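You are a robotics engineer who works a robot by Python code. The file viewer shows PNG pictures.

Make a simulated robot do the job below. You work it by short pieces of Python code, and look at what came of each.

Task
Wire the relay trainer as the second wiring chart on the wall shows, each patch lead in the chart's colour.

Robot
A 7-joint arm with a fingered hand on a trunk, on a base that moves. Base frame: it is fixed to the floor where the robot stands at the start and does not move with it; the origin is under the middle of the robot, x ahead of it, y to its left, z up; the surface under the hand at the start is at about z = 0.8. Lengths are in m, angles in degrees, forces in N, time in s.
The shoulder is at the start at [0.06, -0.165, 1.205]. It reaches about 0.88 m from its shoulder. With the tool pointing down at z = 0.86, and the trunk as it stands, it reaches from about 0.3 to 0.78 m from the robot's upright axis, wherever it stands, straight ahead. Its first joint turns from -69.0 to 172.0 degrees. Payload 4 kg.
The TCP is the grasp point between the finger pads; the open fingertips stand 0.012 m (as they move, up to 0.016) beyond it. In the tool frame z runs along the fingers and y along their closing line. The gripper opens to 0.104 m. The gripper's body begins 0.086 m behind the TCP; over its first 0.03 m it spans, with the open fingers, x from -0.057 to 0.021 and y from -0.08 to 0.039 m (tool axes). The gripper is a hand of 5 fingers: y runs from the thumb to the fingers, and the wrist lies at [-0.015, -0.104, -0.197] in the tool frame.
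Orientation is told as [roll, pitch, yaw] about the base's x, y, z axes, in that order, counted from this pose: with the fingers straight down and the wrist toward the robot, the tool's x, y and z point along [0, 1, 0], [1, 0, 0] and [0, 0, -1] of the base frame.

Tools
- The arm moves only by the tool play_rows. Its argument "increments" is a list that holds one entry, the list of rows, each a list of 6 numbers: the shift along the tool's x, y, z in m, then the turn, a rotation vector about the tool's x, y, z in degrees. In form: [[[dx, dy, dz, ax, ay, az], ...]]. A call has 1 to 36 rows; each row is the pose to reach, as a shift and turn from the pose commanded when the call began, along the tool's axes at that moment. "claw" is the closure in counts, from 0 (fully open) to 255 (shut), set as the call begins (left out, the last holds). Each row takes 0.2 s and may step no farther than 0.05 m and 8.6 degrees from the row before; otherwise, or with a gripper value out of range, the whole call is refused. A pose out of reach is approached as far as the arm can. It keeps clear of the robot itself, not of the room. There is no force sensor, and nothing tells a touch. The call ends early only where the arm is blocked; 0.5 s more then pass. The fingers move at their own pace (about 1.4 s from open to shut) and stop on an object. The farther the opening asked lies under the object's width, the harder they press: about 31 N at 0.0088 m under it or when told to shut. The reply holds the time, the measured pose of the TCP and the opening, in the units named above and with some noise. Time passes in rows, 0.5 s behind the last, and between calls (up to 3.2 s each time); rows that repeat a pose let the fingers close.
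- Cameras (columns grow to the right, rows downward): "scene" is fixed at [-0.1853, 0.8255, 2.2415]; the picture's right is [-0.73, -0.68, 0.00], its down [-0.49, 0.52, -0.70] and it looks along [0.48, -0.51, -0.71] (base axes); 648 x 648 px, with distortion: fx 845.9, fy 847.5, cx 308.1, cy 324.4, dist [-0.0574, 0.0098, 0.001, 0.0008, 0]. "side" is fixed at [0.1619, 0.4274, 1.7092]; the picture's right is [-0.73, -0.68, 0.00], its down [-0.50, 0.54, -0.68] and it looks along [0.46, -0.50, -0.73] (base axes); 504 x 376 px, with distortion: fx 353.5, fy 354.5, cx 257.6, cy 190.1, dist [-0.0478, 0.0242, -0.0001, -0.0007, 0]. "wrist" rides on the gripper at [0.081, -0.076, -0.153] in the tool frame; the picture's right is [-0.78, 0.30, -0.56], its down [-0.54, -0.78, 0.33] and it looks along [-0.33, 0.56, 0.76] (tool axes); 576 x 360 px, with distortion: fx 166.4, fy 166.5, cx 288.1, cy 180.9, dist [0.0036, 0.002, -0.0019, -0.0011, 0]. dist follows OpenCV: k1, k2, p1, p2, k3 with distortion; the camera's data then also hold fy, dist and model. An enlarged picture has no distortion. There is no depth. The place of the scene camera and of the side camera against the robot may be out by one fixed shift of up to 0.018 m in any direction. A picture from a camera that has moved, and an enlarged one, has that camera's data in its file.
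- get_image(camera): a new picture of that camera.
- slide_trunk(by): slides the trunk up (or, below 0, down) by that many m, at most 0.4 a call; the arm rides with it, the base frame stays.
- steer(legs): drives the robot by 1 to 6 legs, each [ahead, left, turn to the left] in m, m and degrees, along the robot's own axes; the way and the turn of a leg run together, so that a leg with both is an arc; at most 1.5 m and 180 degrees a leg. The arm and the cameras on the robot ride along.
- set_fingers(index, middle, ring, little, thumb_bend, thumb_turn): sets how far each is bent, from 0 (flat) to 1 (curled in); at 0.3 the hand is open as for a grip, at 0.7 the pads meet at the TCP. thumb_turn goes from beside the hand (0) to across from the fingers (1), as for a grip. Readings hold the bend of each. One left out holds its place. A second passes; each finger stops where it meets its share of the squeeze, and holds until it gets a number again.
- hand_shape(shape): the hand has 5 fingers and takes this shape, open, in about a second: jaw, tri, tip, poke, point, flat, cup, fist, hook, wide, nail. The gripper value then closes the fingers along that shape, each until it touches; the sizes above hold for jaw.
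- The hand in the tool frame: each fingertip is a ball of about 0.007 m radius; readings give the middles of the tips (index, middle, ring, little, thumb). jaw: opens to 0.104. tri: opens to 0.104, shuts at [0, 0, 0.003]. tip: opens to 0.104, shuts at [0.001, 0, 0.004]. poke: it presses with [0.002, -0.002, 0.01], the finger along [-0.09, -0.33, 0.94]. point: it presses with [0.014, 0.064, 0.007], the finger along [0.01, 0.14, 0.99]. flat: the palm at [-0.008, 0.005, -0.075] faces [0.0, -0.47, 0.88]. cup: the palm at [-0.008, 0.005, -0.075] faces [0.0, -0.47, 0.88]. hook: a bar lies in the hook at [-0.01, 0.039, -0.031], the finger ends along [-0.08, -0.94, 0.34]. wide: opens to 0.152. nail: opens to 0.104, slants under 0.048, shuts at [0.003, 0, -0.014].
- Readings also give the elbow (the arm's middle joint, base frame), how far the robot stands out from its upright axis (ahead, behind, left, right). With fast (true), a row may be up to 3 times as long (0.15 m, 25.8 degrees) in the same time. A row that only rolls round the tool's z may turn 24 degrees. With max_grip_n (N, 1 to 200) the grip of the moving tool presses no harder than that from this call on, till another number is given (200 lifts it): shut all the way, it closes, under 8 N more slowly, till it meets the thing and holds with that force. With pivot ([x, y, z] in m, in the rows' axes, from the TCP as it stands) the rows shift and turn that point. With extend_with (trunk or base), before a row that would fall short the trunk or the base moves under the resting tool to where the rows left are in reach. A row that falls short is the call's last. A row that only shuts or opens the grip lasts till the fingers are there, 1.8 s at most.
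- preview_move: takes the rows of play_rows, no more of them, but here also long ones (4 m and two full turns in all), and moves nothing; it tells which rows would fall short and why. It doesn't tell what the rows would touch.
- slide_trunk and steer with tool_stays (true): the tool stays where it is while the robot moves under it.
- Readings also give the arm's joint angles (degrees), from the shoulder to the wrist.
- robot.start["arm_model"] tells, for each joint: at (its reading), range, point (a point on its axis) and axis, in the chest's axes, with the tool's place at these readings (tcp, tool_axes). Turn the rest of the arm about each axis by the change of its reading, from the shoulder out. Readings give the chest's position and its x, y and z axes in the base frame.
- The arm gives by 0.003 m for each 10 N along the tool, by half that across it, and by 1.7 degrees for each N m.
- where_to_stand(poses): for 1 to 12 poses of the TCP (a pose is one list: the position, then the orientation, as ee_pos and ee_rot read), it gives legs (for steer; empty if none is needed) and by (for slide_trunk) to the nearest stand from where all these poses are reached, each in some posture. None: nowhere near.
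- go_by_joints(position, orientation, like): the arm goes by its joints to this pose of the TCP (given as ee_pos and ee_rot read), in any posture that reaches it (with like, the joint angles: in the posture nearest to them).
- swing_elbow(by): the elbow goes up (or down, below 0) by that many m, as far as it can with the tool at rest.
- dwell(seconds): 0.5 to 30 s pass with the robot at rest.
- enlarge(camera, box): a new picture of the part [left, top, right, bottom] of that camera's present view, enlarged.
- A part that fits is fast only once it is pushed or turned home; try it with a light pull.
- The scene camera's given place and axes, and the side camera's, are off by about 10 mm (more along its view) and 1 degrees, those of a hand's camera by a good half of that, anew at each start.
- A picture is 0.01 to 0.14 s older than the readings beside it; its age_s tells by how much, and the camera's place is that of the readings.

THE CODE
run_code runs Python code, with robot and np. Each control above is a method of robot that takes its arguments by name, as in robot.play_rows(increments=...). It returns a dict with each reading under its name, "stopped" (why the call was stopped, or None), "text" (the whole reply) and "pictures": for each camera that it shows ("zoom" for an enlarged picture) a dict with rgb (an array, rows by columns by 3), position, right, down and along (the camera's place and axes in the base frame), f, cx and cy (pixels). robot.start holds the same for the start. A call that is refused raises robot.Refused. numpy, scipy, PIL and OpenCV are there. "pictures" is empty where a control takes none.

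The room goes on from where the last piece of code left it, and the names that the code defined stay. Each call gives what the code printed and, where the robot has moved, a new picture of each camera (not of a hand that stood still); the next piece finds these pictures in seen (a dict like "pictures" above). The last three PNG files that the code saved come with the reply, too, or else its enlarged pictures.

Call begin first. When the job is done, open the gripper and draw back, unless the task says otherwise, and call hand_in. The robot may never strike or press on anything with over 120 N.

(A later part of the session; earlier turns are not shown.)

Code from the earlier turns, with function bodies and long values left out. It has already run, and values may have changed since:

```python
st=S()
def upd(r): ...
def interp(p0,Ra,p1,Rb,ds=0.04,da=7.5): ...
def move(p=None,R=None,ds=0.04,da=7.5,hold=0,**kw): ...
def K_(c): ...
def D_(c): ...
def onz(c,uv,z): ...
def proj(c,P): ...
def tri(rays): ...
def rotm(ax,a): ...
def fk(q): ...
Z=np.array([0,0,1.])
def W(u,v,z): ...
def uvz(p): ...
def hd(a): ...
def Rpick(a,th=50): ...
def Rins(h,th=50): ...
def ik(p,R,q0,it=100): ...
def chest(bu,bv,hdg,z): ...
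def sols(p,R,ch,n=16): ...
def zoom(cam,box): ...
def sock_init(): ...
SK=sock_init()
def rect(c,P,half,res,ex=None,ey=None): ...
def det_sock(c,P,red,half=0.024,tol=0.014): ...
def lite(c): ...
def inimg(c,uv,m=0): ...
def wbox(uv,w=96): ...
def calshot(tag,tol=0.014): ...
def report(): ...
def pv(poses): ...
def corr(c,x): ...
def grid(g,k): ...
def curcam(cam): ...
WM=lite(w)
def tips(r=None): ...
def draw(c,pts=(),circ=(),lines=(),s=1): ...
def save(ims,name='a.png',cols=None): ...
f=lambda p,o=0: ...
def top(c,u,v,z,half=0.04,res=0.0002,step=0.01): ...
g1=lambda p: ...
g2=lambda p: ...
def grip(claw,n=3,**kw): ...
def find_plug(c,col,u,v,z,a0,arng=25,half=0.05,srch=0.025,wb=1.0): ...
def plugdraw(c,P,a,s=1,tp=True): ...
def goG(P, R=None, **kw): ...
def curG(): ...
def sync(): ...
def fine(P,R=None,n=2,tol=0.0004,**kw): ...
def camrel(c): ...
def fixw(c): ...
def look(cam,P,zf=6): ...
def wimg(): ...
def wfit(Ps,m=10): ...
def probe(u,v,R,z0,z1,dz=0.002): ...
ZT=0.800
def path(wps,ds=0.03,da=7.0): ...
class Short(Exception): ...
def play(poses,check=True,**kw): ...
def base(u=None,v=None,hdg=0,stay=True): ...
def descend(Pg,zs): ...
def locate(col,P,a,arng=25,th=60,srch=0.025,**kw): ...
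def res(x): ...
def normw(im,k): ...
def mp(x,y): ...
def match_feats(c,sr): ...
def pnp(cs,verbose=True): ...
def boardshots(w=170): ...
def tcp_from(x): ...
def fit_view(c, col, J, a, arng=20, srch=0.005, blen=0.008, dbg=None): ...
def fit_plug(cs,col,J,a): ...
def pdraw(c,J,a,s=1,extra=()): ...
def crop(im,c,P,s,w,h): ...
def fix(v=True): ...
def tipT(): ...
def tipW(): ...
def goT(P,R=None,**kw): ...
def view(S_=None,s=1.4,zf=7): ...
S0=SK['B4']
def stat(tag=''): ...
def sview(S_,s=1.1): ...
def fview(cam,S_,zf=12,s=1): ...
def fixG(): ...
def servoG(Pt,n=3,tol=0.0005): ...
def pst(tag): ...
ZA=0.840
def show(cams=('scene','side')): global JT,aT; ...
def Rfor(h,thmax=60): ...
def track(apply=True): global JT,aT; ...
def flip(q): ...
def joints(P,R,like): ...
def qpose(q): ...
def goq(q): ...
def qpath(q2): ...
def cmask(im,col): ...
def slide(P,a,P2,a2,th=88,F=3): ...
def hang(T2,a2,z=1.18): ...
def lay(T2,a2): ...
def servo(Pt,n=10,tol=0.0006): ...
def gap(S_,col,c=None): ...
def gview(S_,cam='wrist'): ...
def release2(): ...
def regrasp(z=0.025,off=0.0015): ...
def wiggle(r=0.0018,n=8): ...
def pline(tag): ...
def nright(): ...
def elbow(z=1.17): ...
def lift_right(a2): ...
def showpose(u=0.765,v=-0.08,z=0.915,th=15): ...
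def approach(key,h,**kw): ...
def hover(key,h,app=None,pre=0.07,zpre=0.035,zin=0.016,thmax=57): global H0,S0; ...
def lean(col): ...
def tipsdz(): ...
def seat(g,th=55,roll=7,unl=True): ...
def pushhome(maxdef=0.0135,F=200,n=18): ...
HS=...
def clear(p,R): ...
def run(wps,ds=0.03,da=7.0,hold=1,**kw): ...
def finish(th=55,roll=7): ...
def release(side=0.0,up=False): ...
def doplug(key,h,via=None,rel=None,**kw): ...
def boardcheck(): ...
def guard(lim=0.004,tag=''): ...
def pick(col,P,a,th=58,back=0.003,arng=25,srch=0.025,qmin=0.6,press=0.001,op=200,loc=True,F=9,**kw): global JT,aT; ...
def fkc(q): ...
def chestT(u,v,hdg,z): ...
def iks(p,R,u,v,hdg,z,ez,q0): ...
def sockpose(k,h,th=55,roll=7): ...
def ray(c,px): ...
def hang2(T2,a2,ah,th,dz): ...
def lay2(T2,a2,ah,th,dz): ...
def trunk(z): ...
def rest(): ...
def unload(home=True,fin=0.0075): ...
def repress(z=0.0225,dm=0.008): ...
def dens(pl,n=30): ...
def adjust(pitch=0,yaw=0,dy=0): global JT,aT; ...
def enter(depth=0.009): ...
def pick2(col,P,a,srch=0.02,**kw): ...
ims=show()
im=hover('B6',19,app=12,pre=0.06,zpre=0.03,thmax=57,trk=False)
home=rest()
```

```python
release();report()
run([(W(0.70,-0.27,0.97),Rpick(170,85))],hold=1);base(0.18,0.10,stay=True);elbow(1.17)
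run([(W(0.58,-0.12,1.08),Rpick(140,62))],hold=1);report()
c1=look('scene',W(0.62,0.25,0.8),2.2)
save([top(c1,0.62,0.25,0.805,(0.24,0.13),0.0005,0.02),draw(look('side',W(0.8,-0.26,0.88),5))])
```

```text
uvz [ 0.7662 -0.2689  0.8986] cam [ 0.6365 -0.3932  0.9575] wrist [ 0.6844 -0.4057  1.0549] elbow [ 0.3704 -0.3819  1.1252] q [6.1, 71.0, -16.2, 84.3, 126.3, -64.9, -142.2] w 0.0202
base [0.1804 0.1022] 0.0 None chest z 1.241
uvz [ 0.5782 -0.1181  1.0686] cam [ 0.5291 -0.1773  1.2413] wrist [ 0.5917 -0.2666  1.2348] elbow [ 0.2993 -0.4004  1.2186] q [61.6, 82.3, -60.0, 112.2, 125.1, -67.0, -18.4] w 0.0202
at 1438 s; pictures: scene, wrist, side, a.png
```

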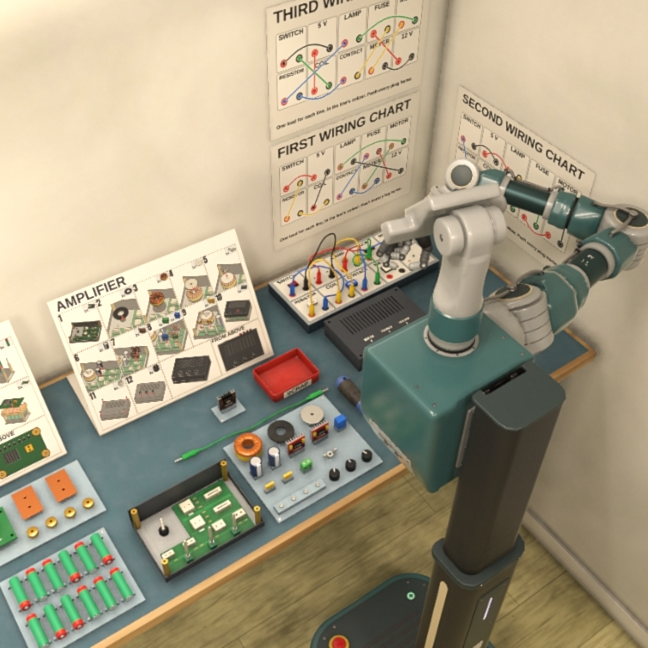

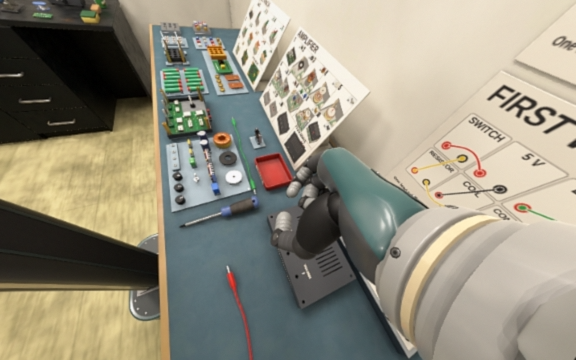

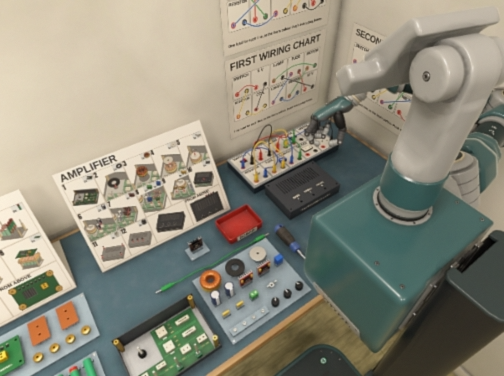

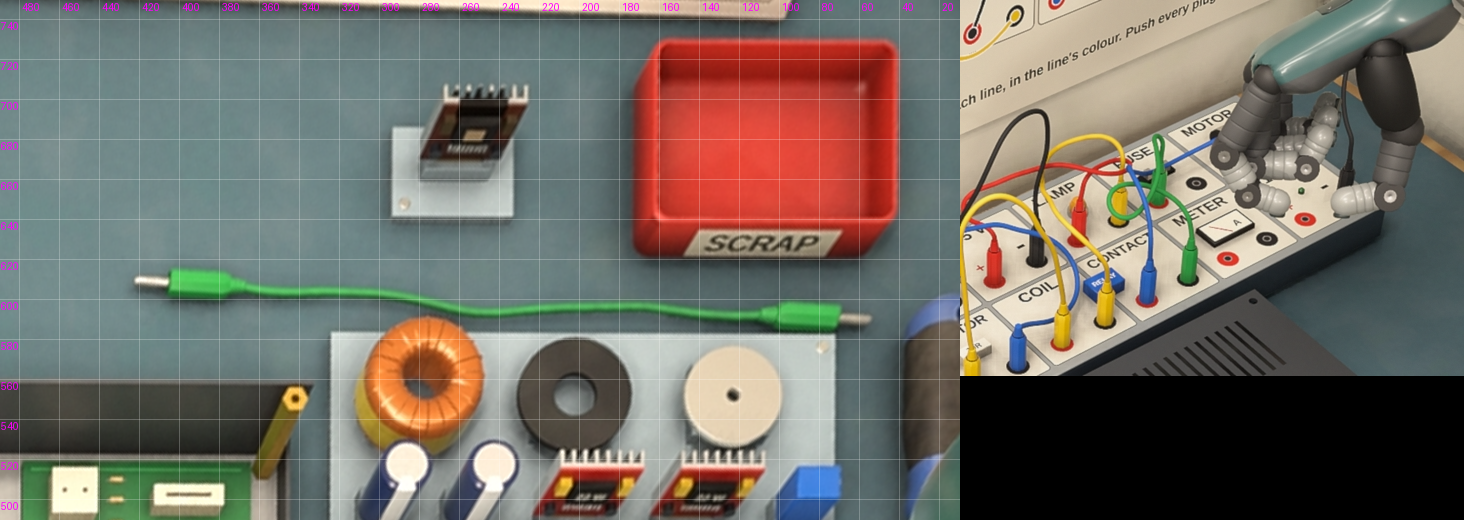

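```python
base(0.19,0.52,stay=False)
run([(W(0.60,0.33,0.98),Rpick(95,62))],hold=1);elbow(1.17)
try:
    ok=pick('green',W(0.607,0.388,ZT+0.005),88,back=0.004,press=0.0);print(ok);report()
finally: save(st.ims,cols=2)
```

```text
base [0.1858 0.5069] 0.6 None chest z 1.2413
plug [0.6099 0.3856 0.805 ] 87.0 1.0
relook [-0.0009 -0.0004  0.    ] 88.0 0.94
down: tips over axis [3.6295 4.1663]
widths 0.0066 0.0055 0.0052
True
uvz [0.6107 0.3884 0.8084] cam [0.5335 0.3803 0.9808] wrist [0.4998 0.2773 0.9672] elbow [0.3187 0.0429 1.0919] q [22.5, 64.9, -65.4, 118.9, 11.2, -30.5, 95.0] w 0.0052
at 1455 s; pictures: scene, wrist, side, a.png
```

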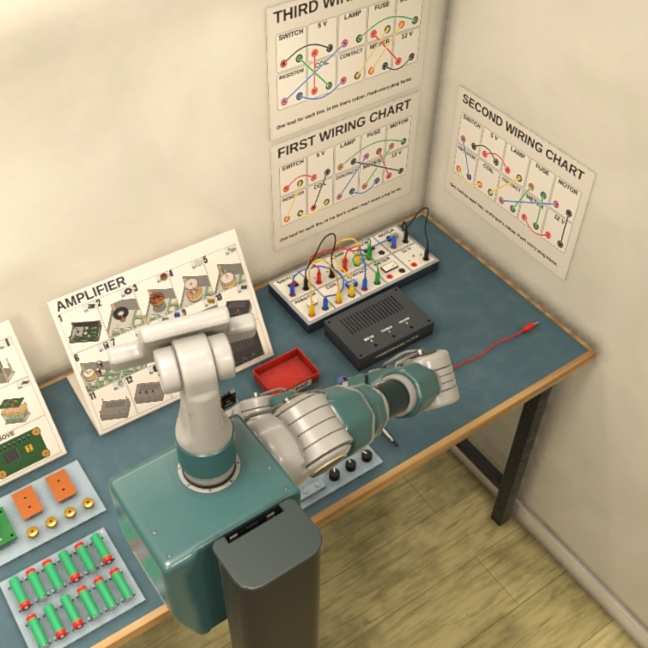

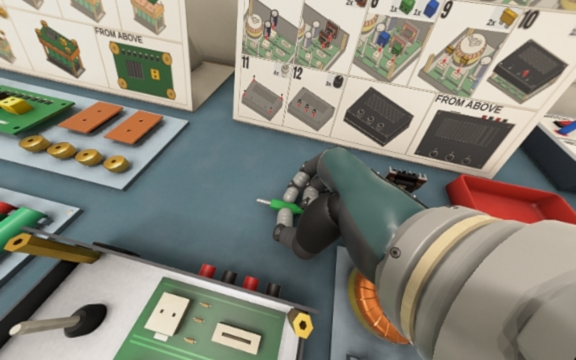

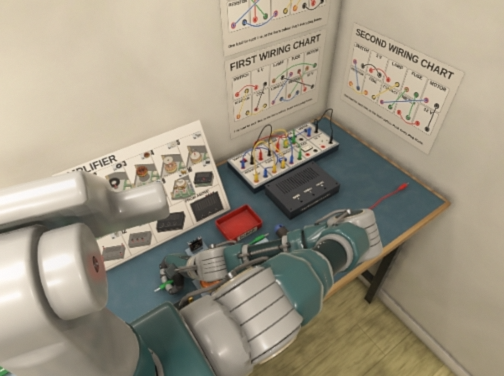

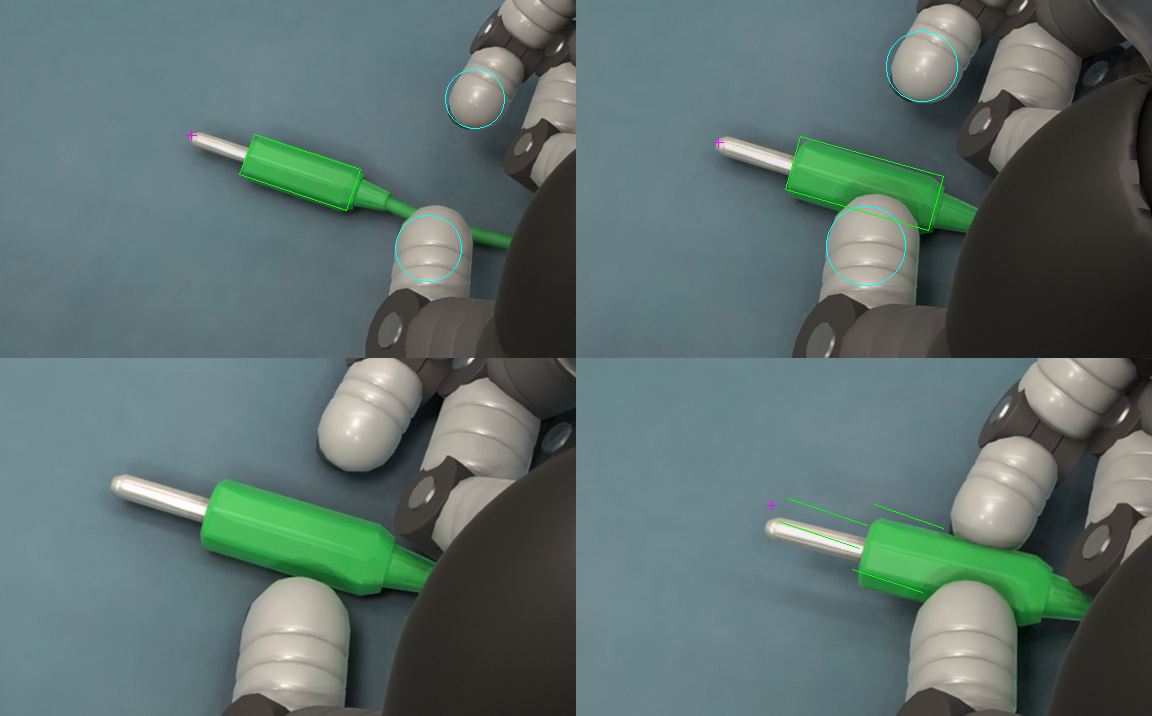

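```python
run([(W(0.608,0.375,0.88),None),(W(0.605,0.30,1.0),Rpick(90,58)),(W(0.603,0.22,1.11),Rpick(92,58)),(W(0.603,0.19,1.17),Rpick(95,58))],ds=0.015,hold=3)
run([(W(0.60,0.22,1.22),Rpick(125,58))],ds=0.015,hold=3);report()
im1=draw(look('scene',W(0.6,0.18,0.9),3))
base(0.18,0.22,stay=False);report()
base(0.18,0.10,stay=True);elbow(1.2);report()
save([im1,draw(look('scene',W(0.6,0.18,0.85),3))])
```

```text
uvz [0.5961 0.2236 1.2062] cam [0.5407 0.1693 1.3786] wrist [0.5778 0.0675 1.3647] elbow [0.2954 0.0039 1.2313] q [61.7, 85.0, -36.9, 102.6, 129.3, -82.9, -0.6] w 0.0046
base [0.1776 0.223 ] 0.1 None chest z 1.2374
uvz [ 0.5876 -0.0591  1.2061] cam [ 0.5319 -0.1131  1.3785] wrist [ 0.5689 -0.215   1.3649] elbow [ 0.284  -0.279   1.2298] q [61.8, 84.9, -36.9, 102.8, 129.2, -82.9, -0.5] w 0.0046
base [0.1839 0.1023] -0.2 None chest z 1.2374
uvz [ 0.588  -0.0598  1.2059] cam [ 0.5325 -0.1141  1.3783] wrist [ 0.5693 -0.2161  1.3642] elbow [ 0.3473 -0.3871  1.2076] q [66.3, 73.1, -37.5, 117.0, 117.9, -76.2, 22.0] w 0.0046
at 1469 s; pictures: scene, wrist, side, a.png
```

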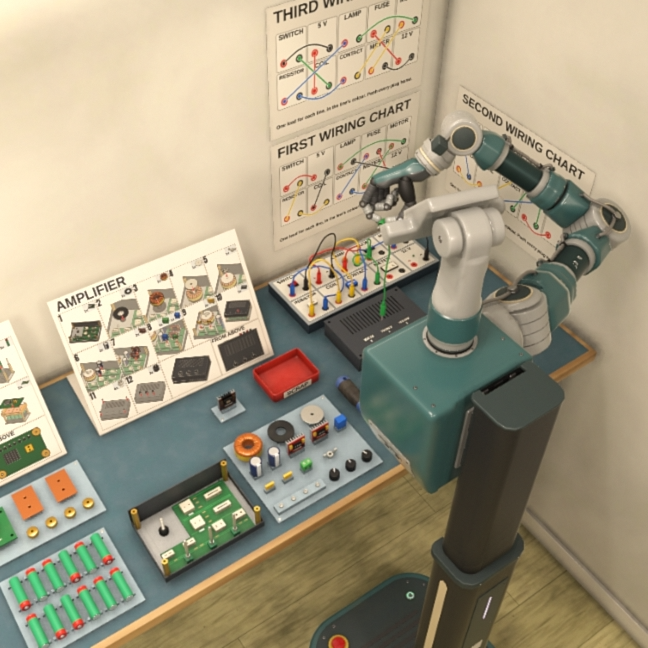

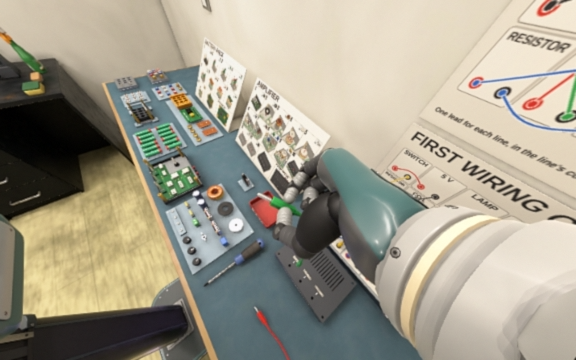

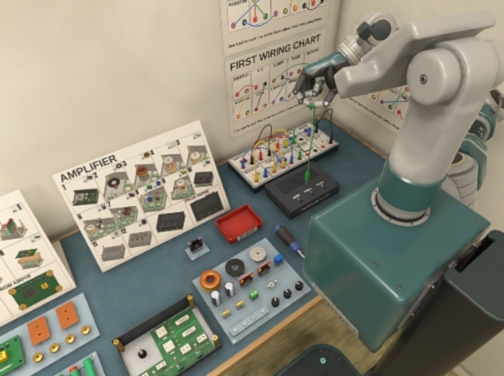

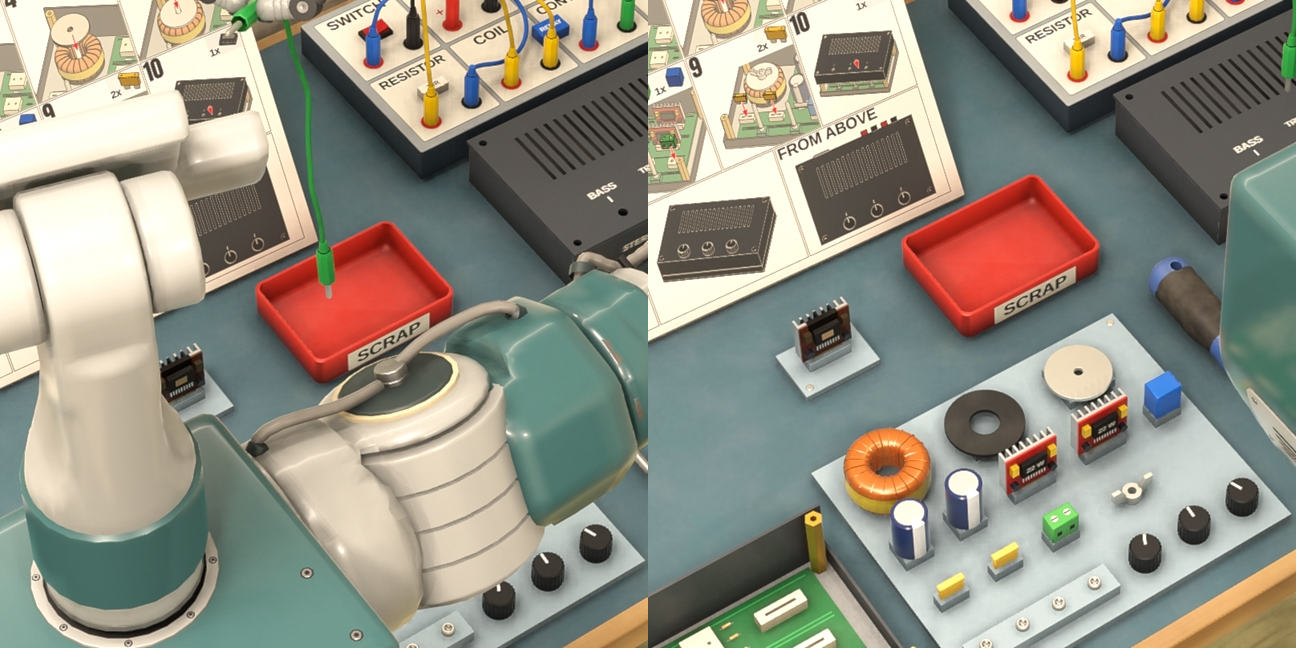

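```python
T2=(0.622,-0.155)
im=hang(T2,143);lay(T2,143)
run([(W(0.72,-0.27,0.955),Rpick(165,80)),(W(0.74,-0.265,0.92),Rins(0,15))],da=6,hold=2);base(0.15,0.10,stay=True);report()
ims=show();save(ims+[draw(look('side',W(0.75,-0.23,0.87),3.8))])
```

```text
base [0.1502 0.0967] 0.0 None chest z 1.2376
uvz [ 0.7457 -0.2662  0.9054] cam [ 0.6275 -0.3424  1.0317] wrist [ 0.7086 -0.3705  1.0993] elbow [ 0.3829 -0.3273  1.1102] q [51.1, 52.7, -42.7, 58.6, 101.9, -80.1, -102.2] w 0.004
pnp n 34 / 34 med 0.13 dt mm [-2.9  0.5 -0.5] dr [0.18 0.24 0.09] sd mm [0.35 0.25 0.13]
fit q [1.11, 1.47, 1.47] res mm [0.22 0.16 0.07] ang res [-0.   0.2 -0.2]
JT [ 0.0189 -0.0004 -0.0048] theta 75.7 yaw 0.1 lever 17.8 off [-1.3  0.   5. ] w 0.004
at 1482 s; pictures: scene, wrist, side, a.png
```

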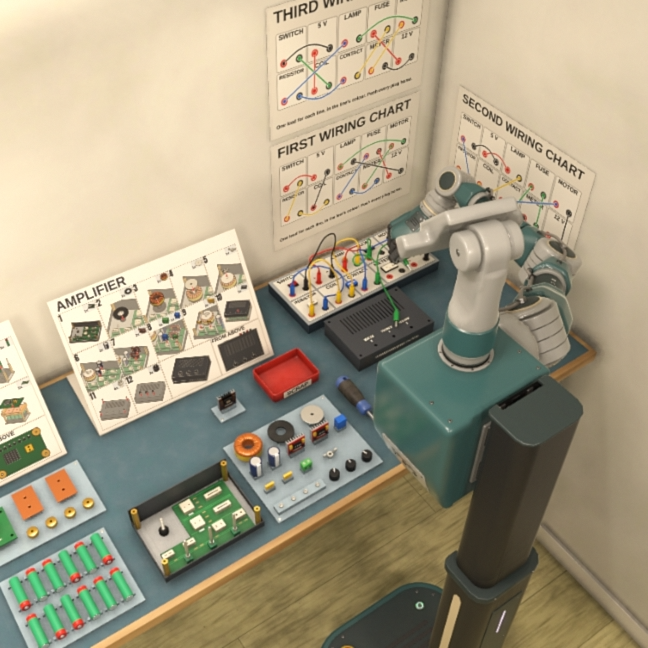

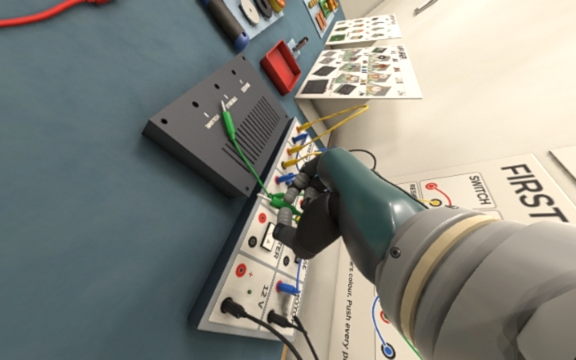

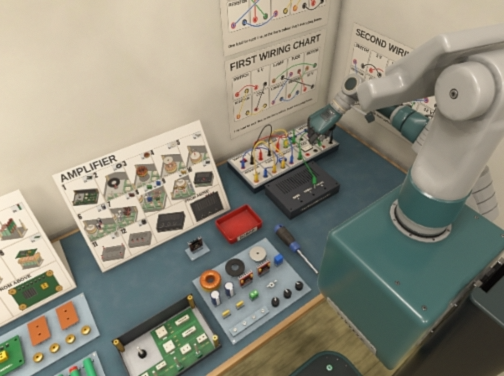

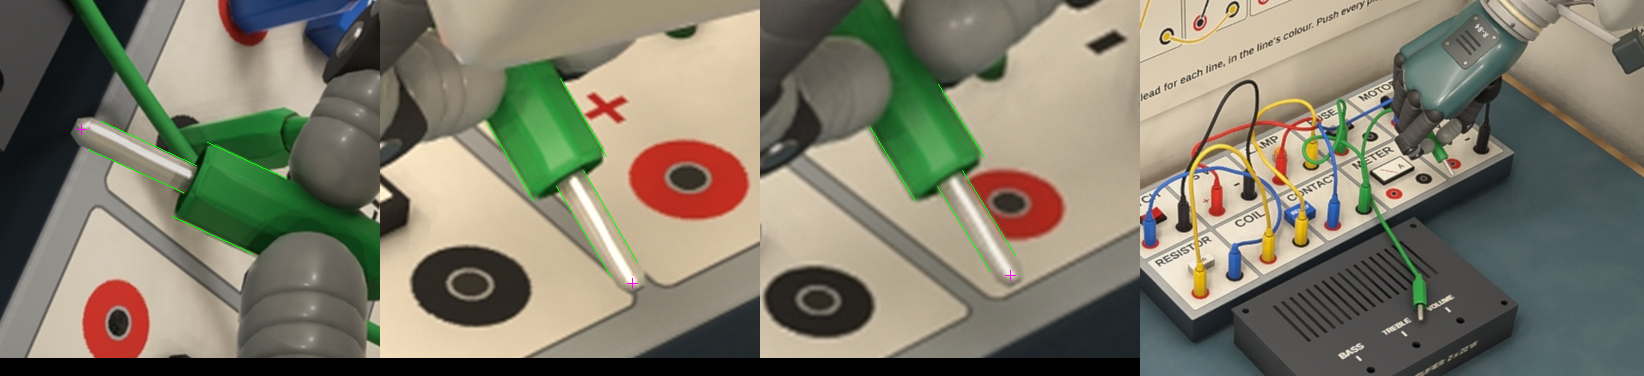

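```python
base(0.19,0.10,stay=True);st.center=True
run([(W(0.725,-0.29,0.905),Rins(-10,35))],da=6);elbow(1.07)
im=hover('F7',-17,pre=0.04,zpre=0.03,thmax=59,trk=False)
save([im.resize((864,537)),draw(look('wrist',S0,2.5))])
```

```text
base [0.1904 0.1014] -0.1 None chest z 1.2357
uvz [ 0.7915 -0.3025  0.8709] cam [ 0.604  -0.3246  0.881 ] wrist [ 0.6074 -0.3544  0.986 ] elbow [ 0.2864 -0.3183  1.0148] q [4.8, 48.8, -3.1, 83.0, 96.0, -34.7, -124.3] w 0.0041
pnp n 33 / 33 med 0.25 dt mm [-3.1  2.2 -0.4] dr [ 0.28  0.22 -0.05] sd mm [0.17 0.16 0.1 ]
track q 1.48 pitch,yaw [-0.5 -0. ] ty,tn,slip mm [-0.2  0.2  0.2]
pnp n 33 / 33 med 0.24 dt mm [-3.1  2.2 -0.4] dr [ 0.29  0.23 -0.05] sd mm [0.17 0.16 0.1 ]
 servo [[-0.2, 2.1, -2.8], [-0.4, 0.1, -0.7]]
at 1492 s; pictures: scene, wrist, side, a.png
```

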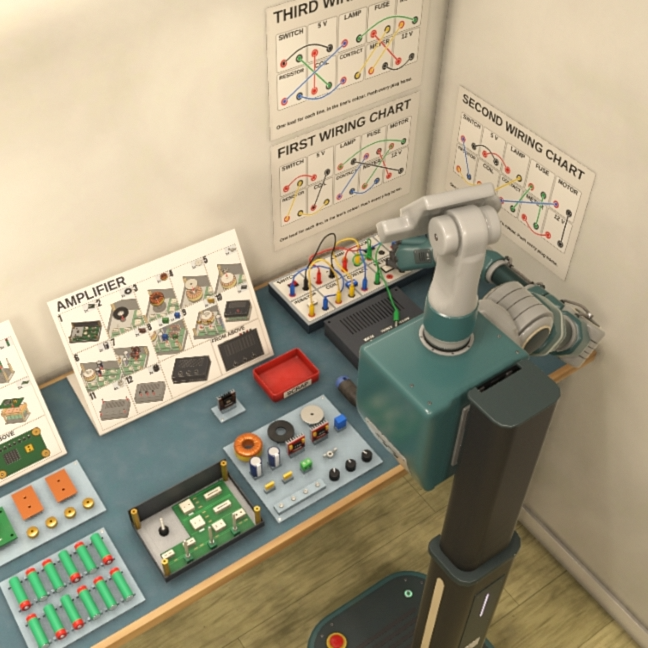

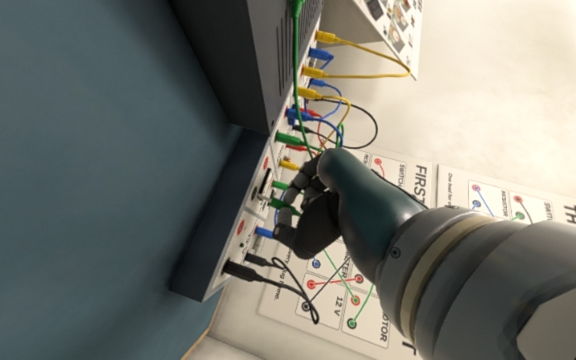

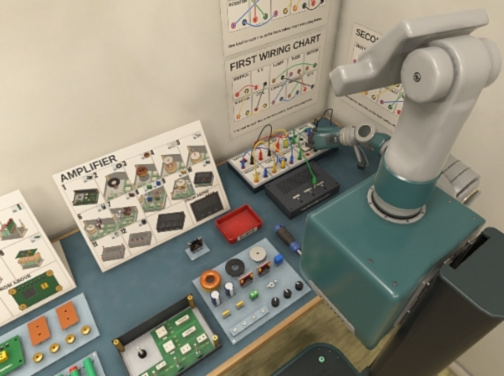

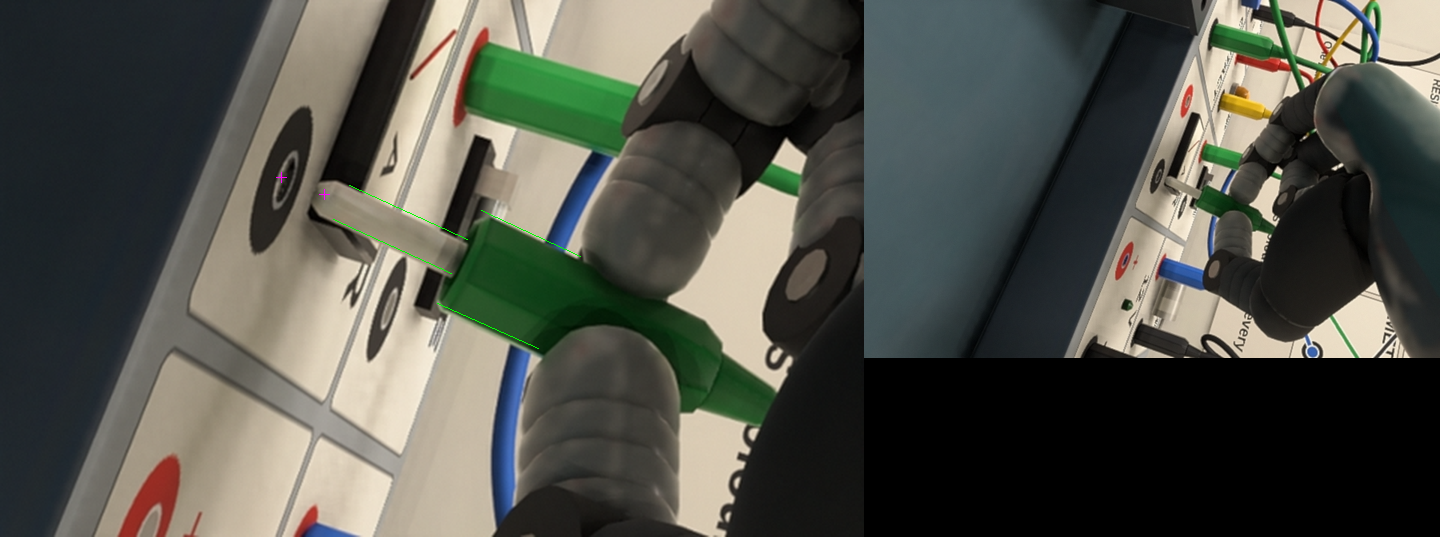

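```python
home=rest();print(home);report()
```

```text
pnp n 32 / 32 med 0.26 dt mm [-3.9  2.1 -0.4] dr [ 0.27  0.26 -0.07] sd mm [0.17 0.17 0.1 ]
 servo [[-0.4, 0.1, -1.7], [0.2, -0.6, -0.6]]
entered: gap 10.3 G-S [-4.5  1.2 27.7] cmd-meas [ 0.6  0.5 -2.7] 0.0048
 at detent: gap 6.7 True lever 17.4 defl -1.0
 regrasp [[3.6, -2.1, 0.7], [0.4, -0.4, 0.2]]
 push gap/Gz/defl 6.6/28.1/-0.2 6.2/26.5/-1.2 6.2/26.6/-4.3 6.2/26.4/-7.2 6.1/26.2/-9.0 5.2/23.8/-8.9 4.3/22.7/-9.3 4.2/22.2/-10.9 w -0.4/17.1/-5.9 G-S [-3.6  0.  17.1] w 0.0038
home True tips dz 1.2
True
uvz [ 0.7843 -0.2971  0.8463] cam [ 0.5972 -0.3214  0.8581] wrist [ 0.6033 -0.365   0.9581] elbow [ 0.2866 -0.3052  0.9986] q [4.8, 44.9, -0.5, 77.4, 104.1, -39.2, -130.1] w 0.0204
at 1515 s; pictures: scene, wrist, side, a.png
```

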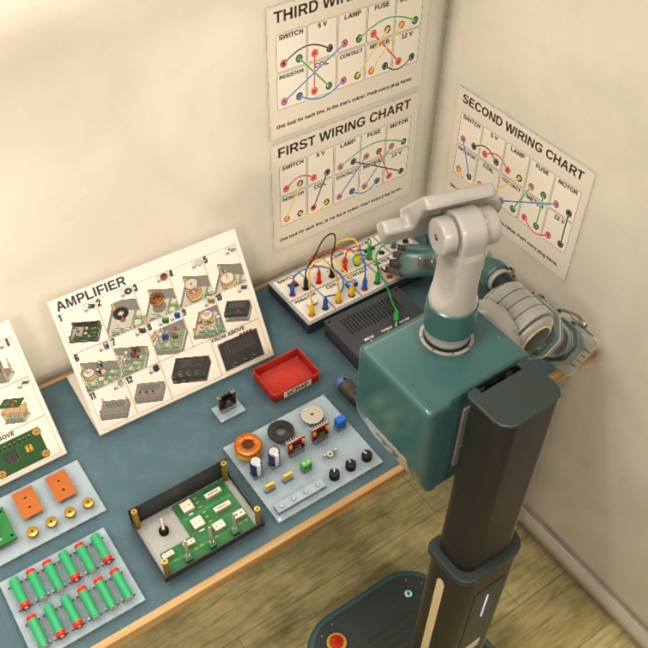

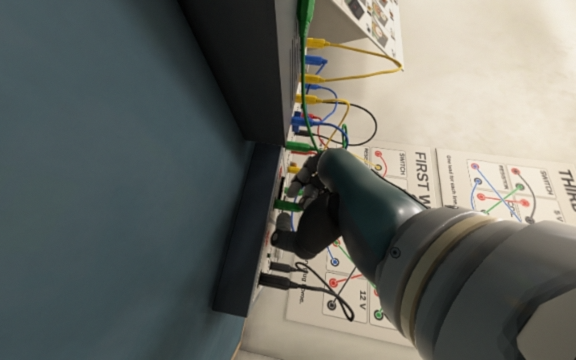

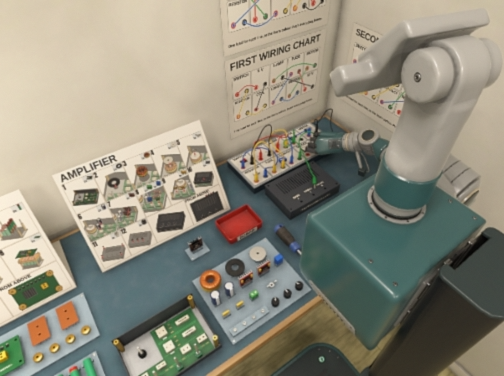

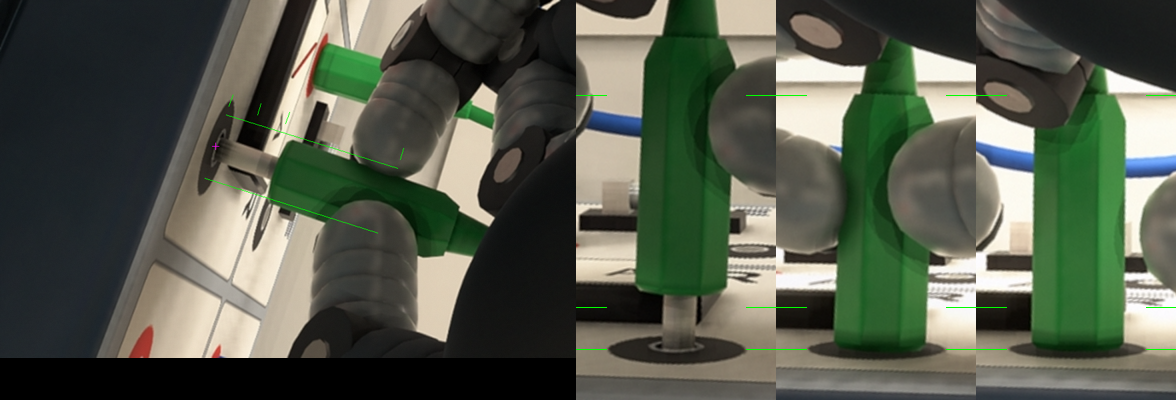

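```python
release();elbow(1.12)
run([(W(0.70,-0.27,0.97),Rpick(150,85))],hold=1);base(0.17,0.10,stay=True);report()
c=wimg();im0=top(c,0.68,-0.18,0.845,(0.12,0.08),0.0004,0.02)
run([(W(0.76,-0.16,1.03),Rpick(110,85))],hold=2);fix()
cw=corr(look('wrist',W(0.84,-0.27,0.86),3.2),st.x);cs_=look('side',W(0.84,-0.27,0.87),7)
save([cw['rgb'],cs_['rgb'],im0])
```

```text
base [0.1655 0.0979] 0.2 None chest z 1.2372
uvz [ 0.7022 -0.2678  0.956 ] cam [ 0.6062 -0.2995  1.1157] wrist [ 0.6781 -0.3737  1.1511] elbow [ 0.3591 -0.3527  1.1043] q [39.3, 58.6, -24.9, 74.9, 95.4, -85.0, -57.1] w 0.0203
pnp n 29 / 29 med 0.05 dt mm [-2.2  0.2 -0.3] dr [0.24 0.27 0.09] sd mm [0.71 0.57 0.22]
at 1524 s; pictures: scene, wrist, side, a.png
```

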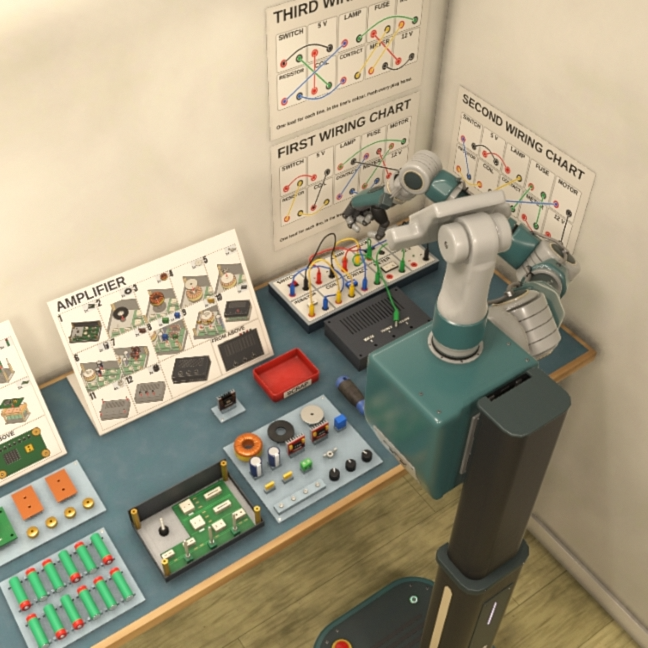

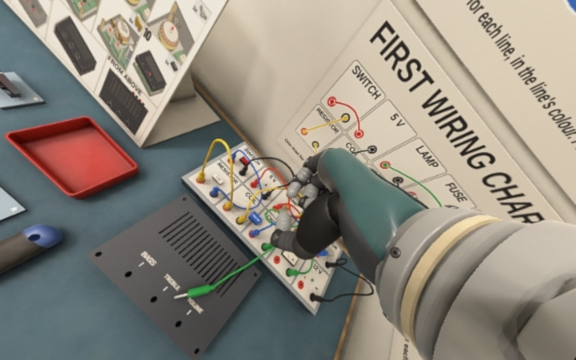

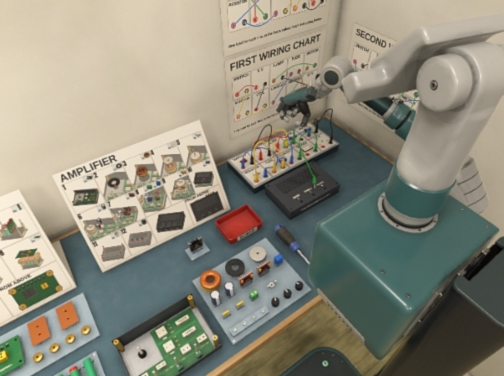

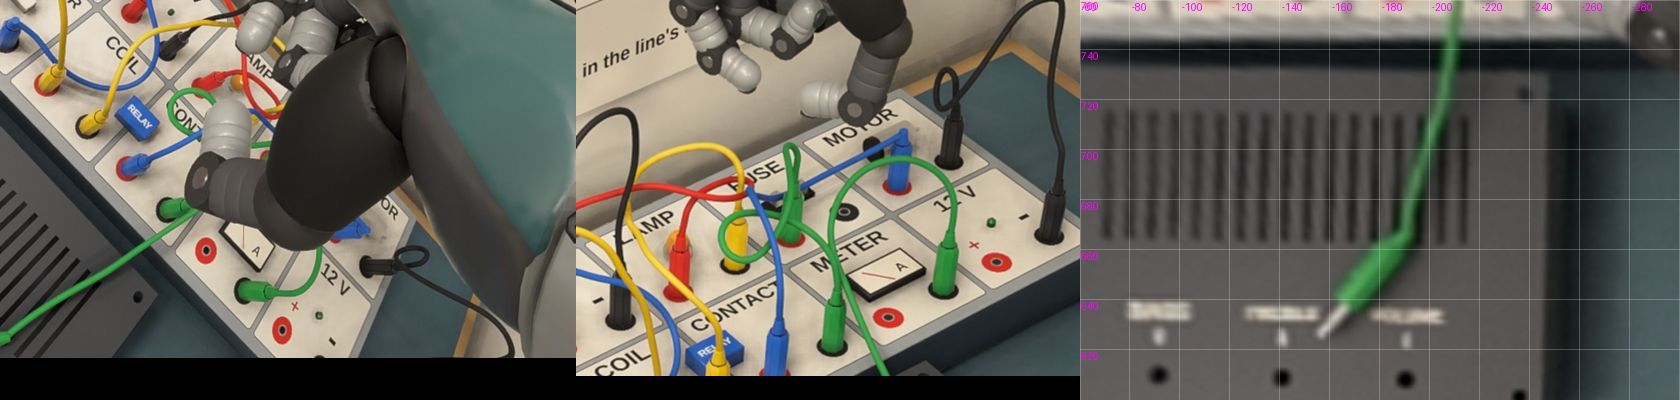

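```python
base(0.26,0.10,stay=True)
run([(W(0.83,-0.20,1.02),Rins(-20,8))],hold=2);fix();report()
cw=corr(look('wrist',W(0.85,-0.29,0.86),4),st.x)
m=cmask(cw['rgb'],'blue');ys,xs=np.nonzero(m);idx=np.random.RandomState(0).choice(len(xs),min(1500,len(xs)),replace=False)
for sp in [(200,197),(230,188),(250,178),(270,168),(290,158),(310,146)]:
    r0=ray(cs_,sp);rs=[tri([r0,ray(cw,(xs[i],ys[i]))]) for i in idx];good=[uvz(r[0]) for r in rs if sum(r[1])<0.0006 and 0.835<r[0][2]<0.89]
    print(sp,np.median(good,0).round(3) if good else None,len(good))
save([cw['rgb']])
```

```text
base [0.2648 0.1031] 0.0 None chest z 1.236
pnp n 59 / 59 med 0.12 dt mm [-1.1  1.7 -1. ] dr [ 0.27  0.29 -0.04] sd mm [0.45 0.3  0.17]
uvz [ 0.8354 -0.2001  1.0068] cam [ 0.7135 -0.2367  1.1466] wrist [ 0.7871 -0.2939  1.2036] elbow [ 0.4795 -0.3349  1.109 ] q [46.4, 54.7, -28.0, 84.4, 89.8, -82.7, -58.0] w 0.0202
(200, 197) [ 0.858 -0.251  0.862] 5
(230, 188) [ 0.837 -0.252  0.881] 3
(250, 178) [ 0.847 -0.275  0.871] 3
(270, 168) [ 0.854 -0.296  0.863] 7
(290, 158) [ 0.864 -0.32   0.853] 2
(310, 146) [ 0.86 -0.33  0.86] 6
at 1528 s; pictures: scene, wrist, side, a.png
```

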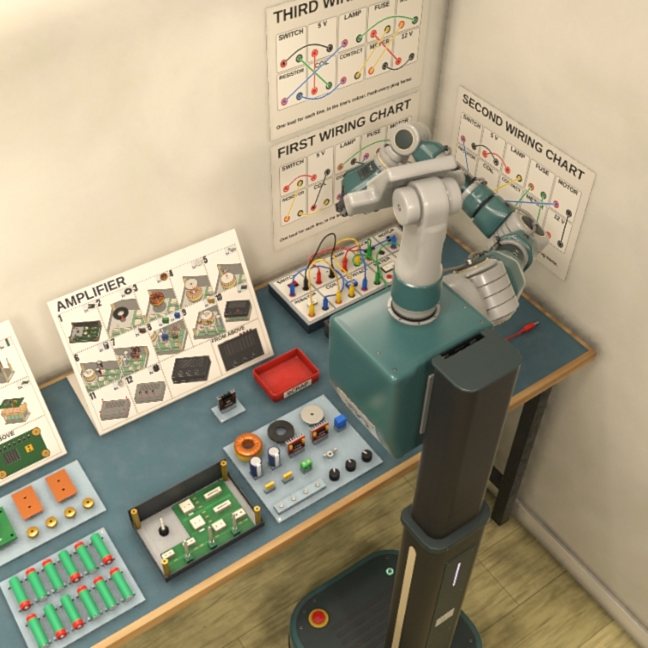

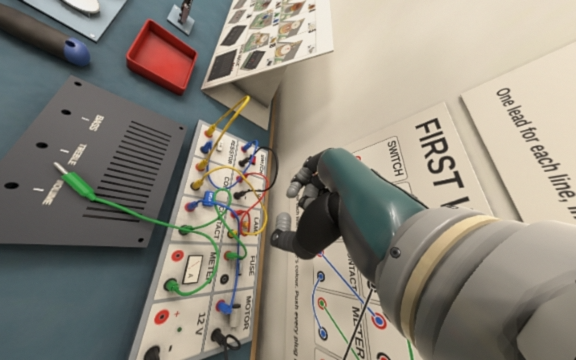

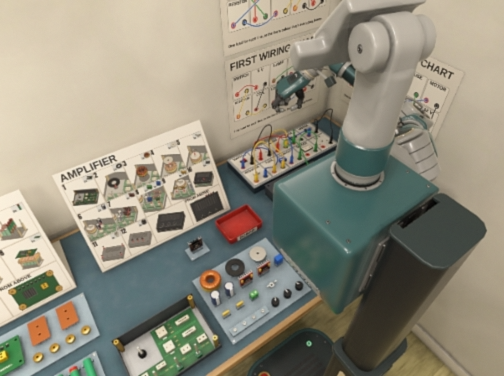

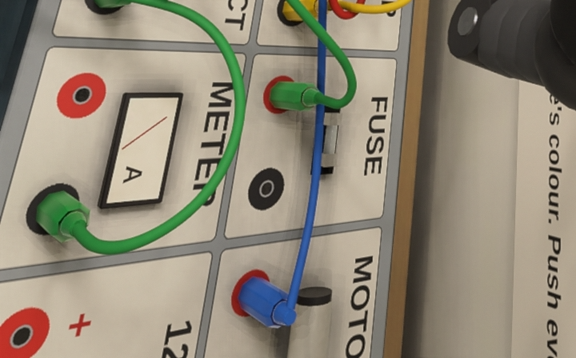

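```python
INS=['B0','B1','B2','B3','B4','B5','B6','B8','B9','F0','F1','F2','F3','F4','F5','F7','F9']
HN=['iDIP','iPIP','iMCP','mPIP','mMCP','rPIP','lPIP','lMCP','tIP','tMCP','tCMC','palm','w1','w2','cam','tip']
def plugclear(p,R,n=4):
    Q=p+HS[:,:3]@R.T;out=[]
    for k in INS:
        for i in range(len(HS)):
            d=Q[i]-SK[k];rh=np.hypot(d[0],d[1])
            c1=np.hypot(max(rh-0.0055,0),max(d[2]-0.0305,0));c2=np.hypot(max(rh-0.003,0),max(d[2]-0.040,0))
            out.append((round(float(min(c1,c2)-HS[i,3])*1000,1),HN[i],k))
    return sorted(out)[:n]
def viewgap(k,p,R):
    c=p+R@WM['position'];d=(SK[k]-c)[:2];L=np.linalg.norm(d);d/=L;o=[]
    for j in INS:
        e=(SK[j]-c)[:2];s=e@d
        if 0.01<s<L-0.01: o.append((round(float((e[0]*d[1]-e[1]*d[0])*1000),1),j))
    return sorted(o,key=lambda x:abs(x[0]))[:2]
for h in (-72,-75,-78):
    for th,roll in [(55,7),(52,7),(52,3)]:
        p,R=sockpose('B7',h,th,roll);p=p-0.002*Z-0.0025*hd(h)
        print(h,th,roll,plugclear(p,R),round(clear(p,R)['cam-amp']*1000,1),viewgap('B7',p,R),uvz(p+R@HS[-2,:3]).round(3))
for B in [(0.18,0.10,0,1.24),(0.23,0.10,0,1.24)]:
    for ez in (1.05,1.12,1.18): print(B,ez,iks(*sockpose('B7',-75),*B,ez,[25,60,-40,80,-15,-50,35]))
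```

```text
-72 55 7 [(5.7, 'iMCP', 'B5'), (12.3, 'tMCP', 'F7'), (17.6, 'iMCP', 'B6'), (18.1, 'palm', 'F5')] 11.9 [(5.6, 'F5'), (-20.8, 'F4')] [ 0.715 -0.156  0.864]
-72 52 7 [(8.8, 'iMCP', 'B5'), (12.1, 'tMCP', 'F7'), (17.6, 'iMCP', 'B6'), (19.9, 'tip', 'B6')] 21.0 [(4.8, 'F5'), (-21.9, 'F4')] [ 0.714 -0.158  0.873]
-72 52 3 [(8.0, 'iMCP', 'B5'), (14.3, 'tMCP', 'F7'), (18.0, 'iMCP', 'B6'), (19.9, 'tip', 'B6')] 27.2 [(5.5, 'F5'), (-21.0, 'F4')] [ 0.716 -0.157  0.879]
-75 55 7 [(7.8, 'iMCP', 'B5'), (14.9, 'tMCP', 'F7'), (18.3, 'iMCP', 'B6'), (19.0, 'palm', 'F5')] 11.9 [(11.4, 'F5'), (-13.5, 'F4')] [ 0.723 -0.149  0.864]
-75 52 7 [(10.7, 'iMCP', 'B5'), (14.5, 'tMCP', 'F7'), (18.3, 'iMCP', 'B6'), (19.9, 'tip', 'B6')] 21.0 [(10.6, 'F5'), (-14.6, 'F4')] [ 0.722 -0.151  0.873]
-75 52 3 [(10.4, 'iMCP', 'B5'), (16.6, 'tMCP', 'F7'), (18.9, 'iMCP', 'B6'), (19.9, 'tip', 'B6')] 27.2 [(11.3, 'F5'), (-13.7, 'F4')] [ 0.724 -0.15   0.879]
-78 55 7 [(10.3, 'iMCP', 'B5'), (17.4, 'cam', 'F3'), (17.6, 'tMCP', 'F7'), (19.2, 'iMCP', 'B6')] 11.9 [(-6.2, 'F4'), (17.2, 'F5')] [ 0.73  -0.142  0.864]
-78 52 7 [(12.9, 'iMCP', 'B5'), (17.1, 'tMCP', 'F7'), (19.2, 'iMCP', 'B6'), (19.3, 'cam', 'F3')] 21.0 [(-7.2, 'F4'), (16.4, 'F5')] [ 0.73  -0.144  0.873]
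-78 52 3 [(13.0, 'iMCP', 'B5'), (19.1, 'tMCP', 'F7'), (19.4, 'cam', 'F3'), (19.9, 'iMCP', 'B6')] 27.2 [(-6.4, 'F4'), (17.1, 'F5')] [ 0.731 -0.144  0.879]
(0.18, 0.1, 0, 1.24) 1.05 (array([ 39.,  44., -55.,  72., -14., -49.,  29.]), array([ 0.41, -0.29,  1.05]), 0.0)
(0.18, 0.1, 0, 1.24) 1.12 (array([ 60.,  48., -92.,  72.,  -6., -52.,  49.]), array([ 0.45, -0.31,  1.12]), 0.0)
(0.18, 0.1, 0, 1.24) 1.18 (array([  79.,   44., -126.,   72.,    2.,  -53.,   67.]), array([ 0.49, -0.29,  1.18]), 0.0)
(0.23, 0.1, 0, 1.24) 1.05 (array([ 31.,  50., -52.,  85., -16., -54.,  30.]), array([ 0.42, -0.31,  1.05]), 0.0)
(0.23, 0.1, 0, 1.24) 1.12 (array([ 55.,  55., -88.,  85.,  -9., -57.,  49.]), array([ 0.46, -0.33,  1.12]), 0.0)
(0.23, 0.1, 0, 1.24) 1.18 (array([  77.,   51., -123.,   85.,   -3.,  -59.,   66.]), array([ 0.51, -0.32,  1.18]), 0.0)
at 1528 s; pictures: none, as the robot has not moved
```

```python
run([(W(0.72,-0.20,1.0),Rpick(140,80))]);base(0.19,0.10,stay=True);elbow(1.14)
ok=pick2('green',W(0.652,-0.177,ZA+0.005),135,op=188)
```

```text
base [0.1849 0.0993] -0.2 None chest z 1.237
plug [ 0.6494 -0.1794  0.845 ] 141.0 0.91
relook [0.0006 0.0001 0.    ] 140.0 0.89
down: tips over axis [4.0416 4.4266]
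widths 0.0053 0.0052 0.0042
True
uvz [ 0.6511 -0.1771  0.8524] cam [ 0.613  -0.2436  1.0252] wrist [ 0.6766 -0.3314  1.0117] elbow [ 0.3638 -0.3466  1.0836] q [32.5, 57.9, -41.4, 74.6, 113.5, -74.9, -44.9] w 0.0042
at 1544 s; pictures: scene, wrist, side, a.png
```

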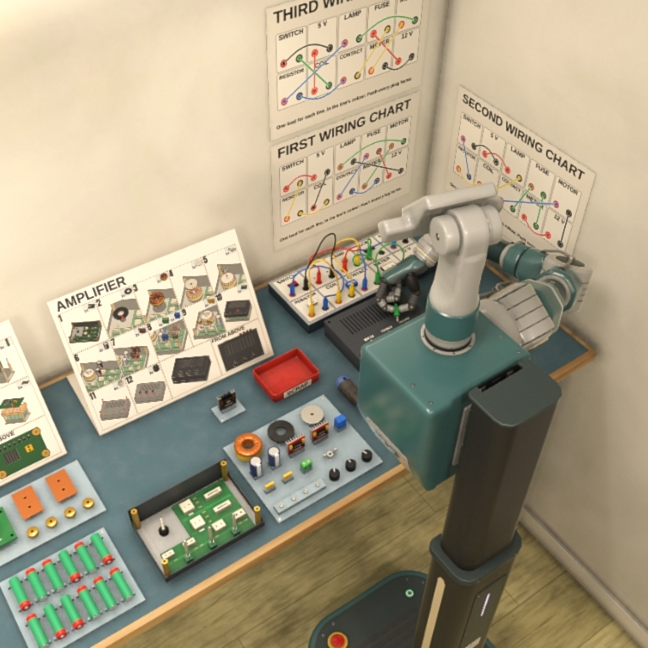

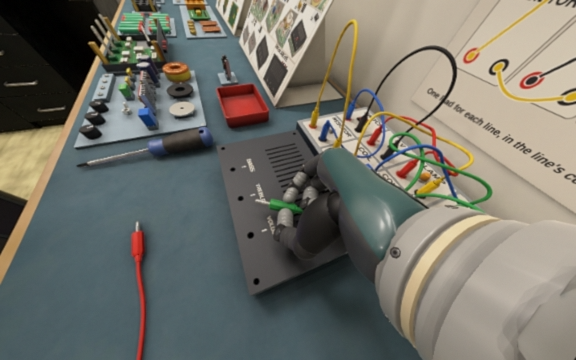

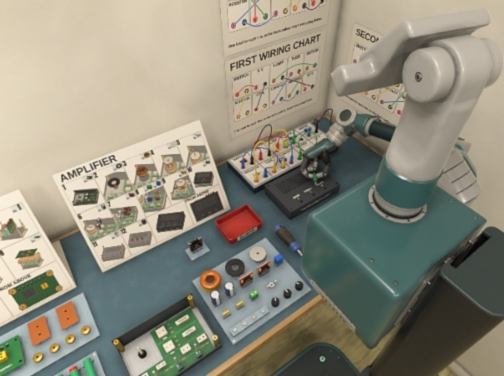

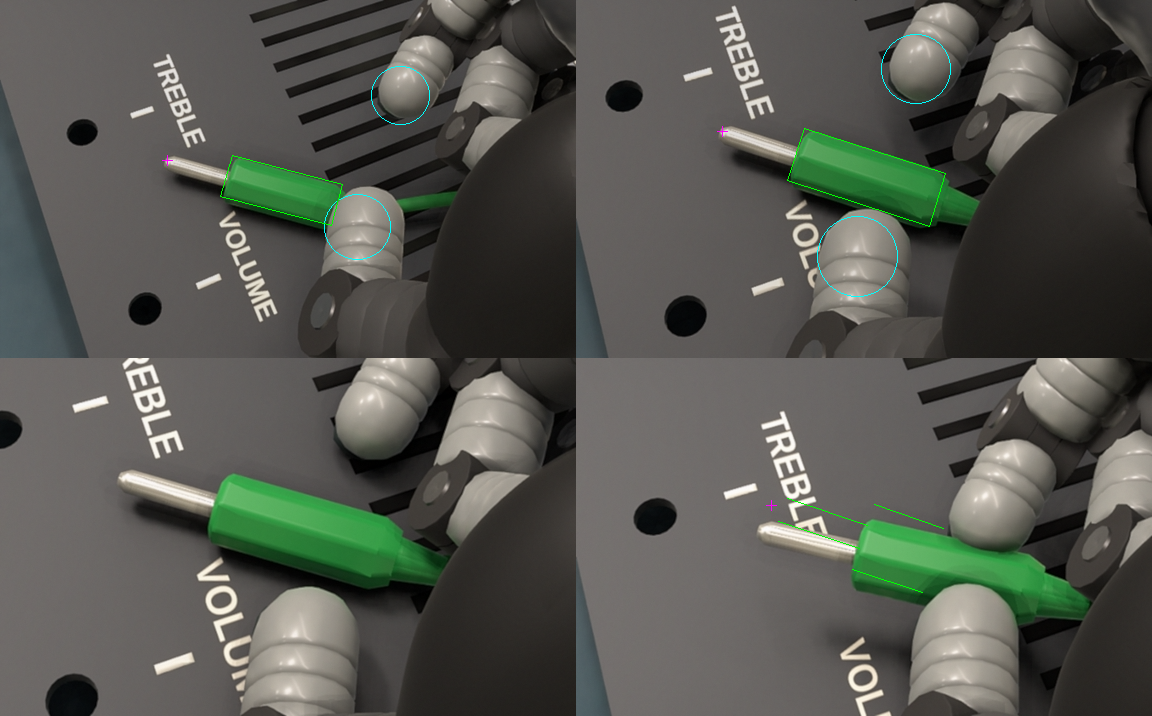

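```python
run([(W(0.66,-0.185,0.92),None),(W(0.71,-0.24,1.03),Rpick(150,70)),(W(0.745,-0.30,1.04),Rpick(170,95))],ds=0.015,da=6,hold=1)
run([(W(0.75,-0.31,0.97),Rins(-5,15))],ds=0.015,hold=2);base(0.15,0.10,stay=True);report()
ims=show(cams=('side',));save(ims+[draw(look('side',W(0.8,-0.28,0.90),4.5)),wimg()['rgb']])
```

```text
base [0.1542 0.0965] -0.3 None chest z 1.2398
uvz [ 0.7611 -0.3111  0.9578] cam [ 0.6371 -0.3769  1.0844] wrist [ 0.7156 -0.4122  1.1516] elbow [ 0.4057 -0.328   1.1295] q [56.9, 52.2, -37.8, 51.4, 97.7, -86.6, -100.9] w 0.0041
pnp n 25 / 25 med 0.11 dt mm [-1.5  3.6 -0.5] dr [0.15 0.22 0.06] sd mm [0.64 0.45 0.19]
fit q [1.37, 1.47] res mm [0.04 0.04] ang res [-0. -0.]
JT [ 0.018  -0.0017 -0.0009] theta 64.8 yaw -4.1 lever 19.3 off [-2.4  0.2  5.2] w 0.0041
at 1551 s; pictures: scene, wrist, side, a.png
```

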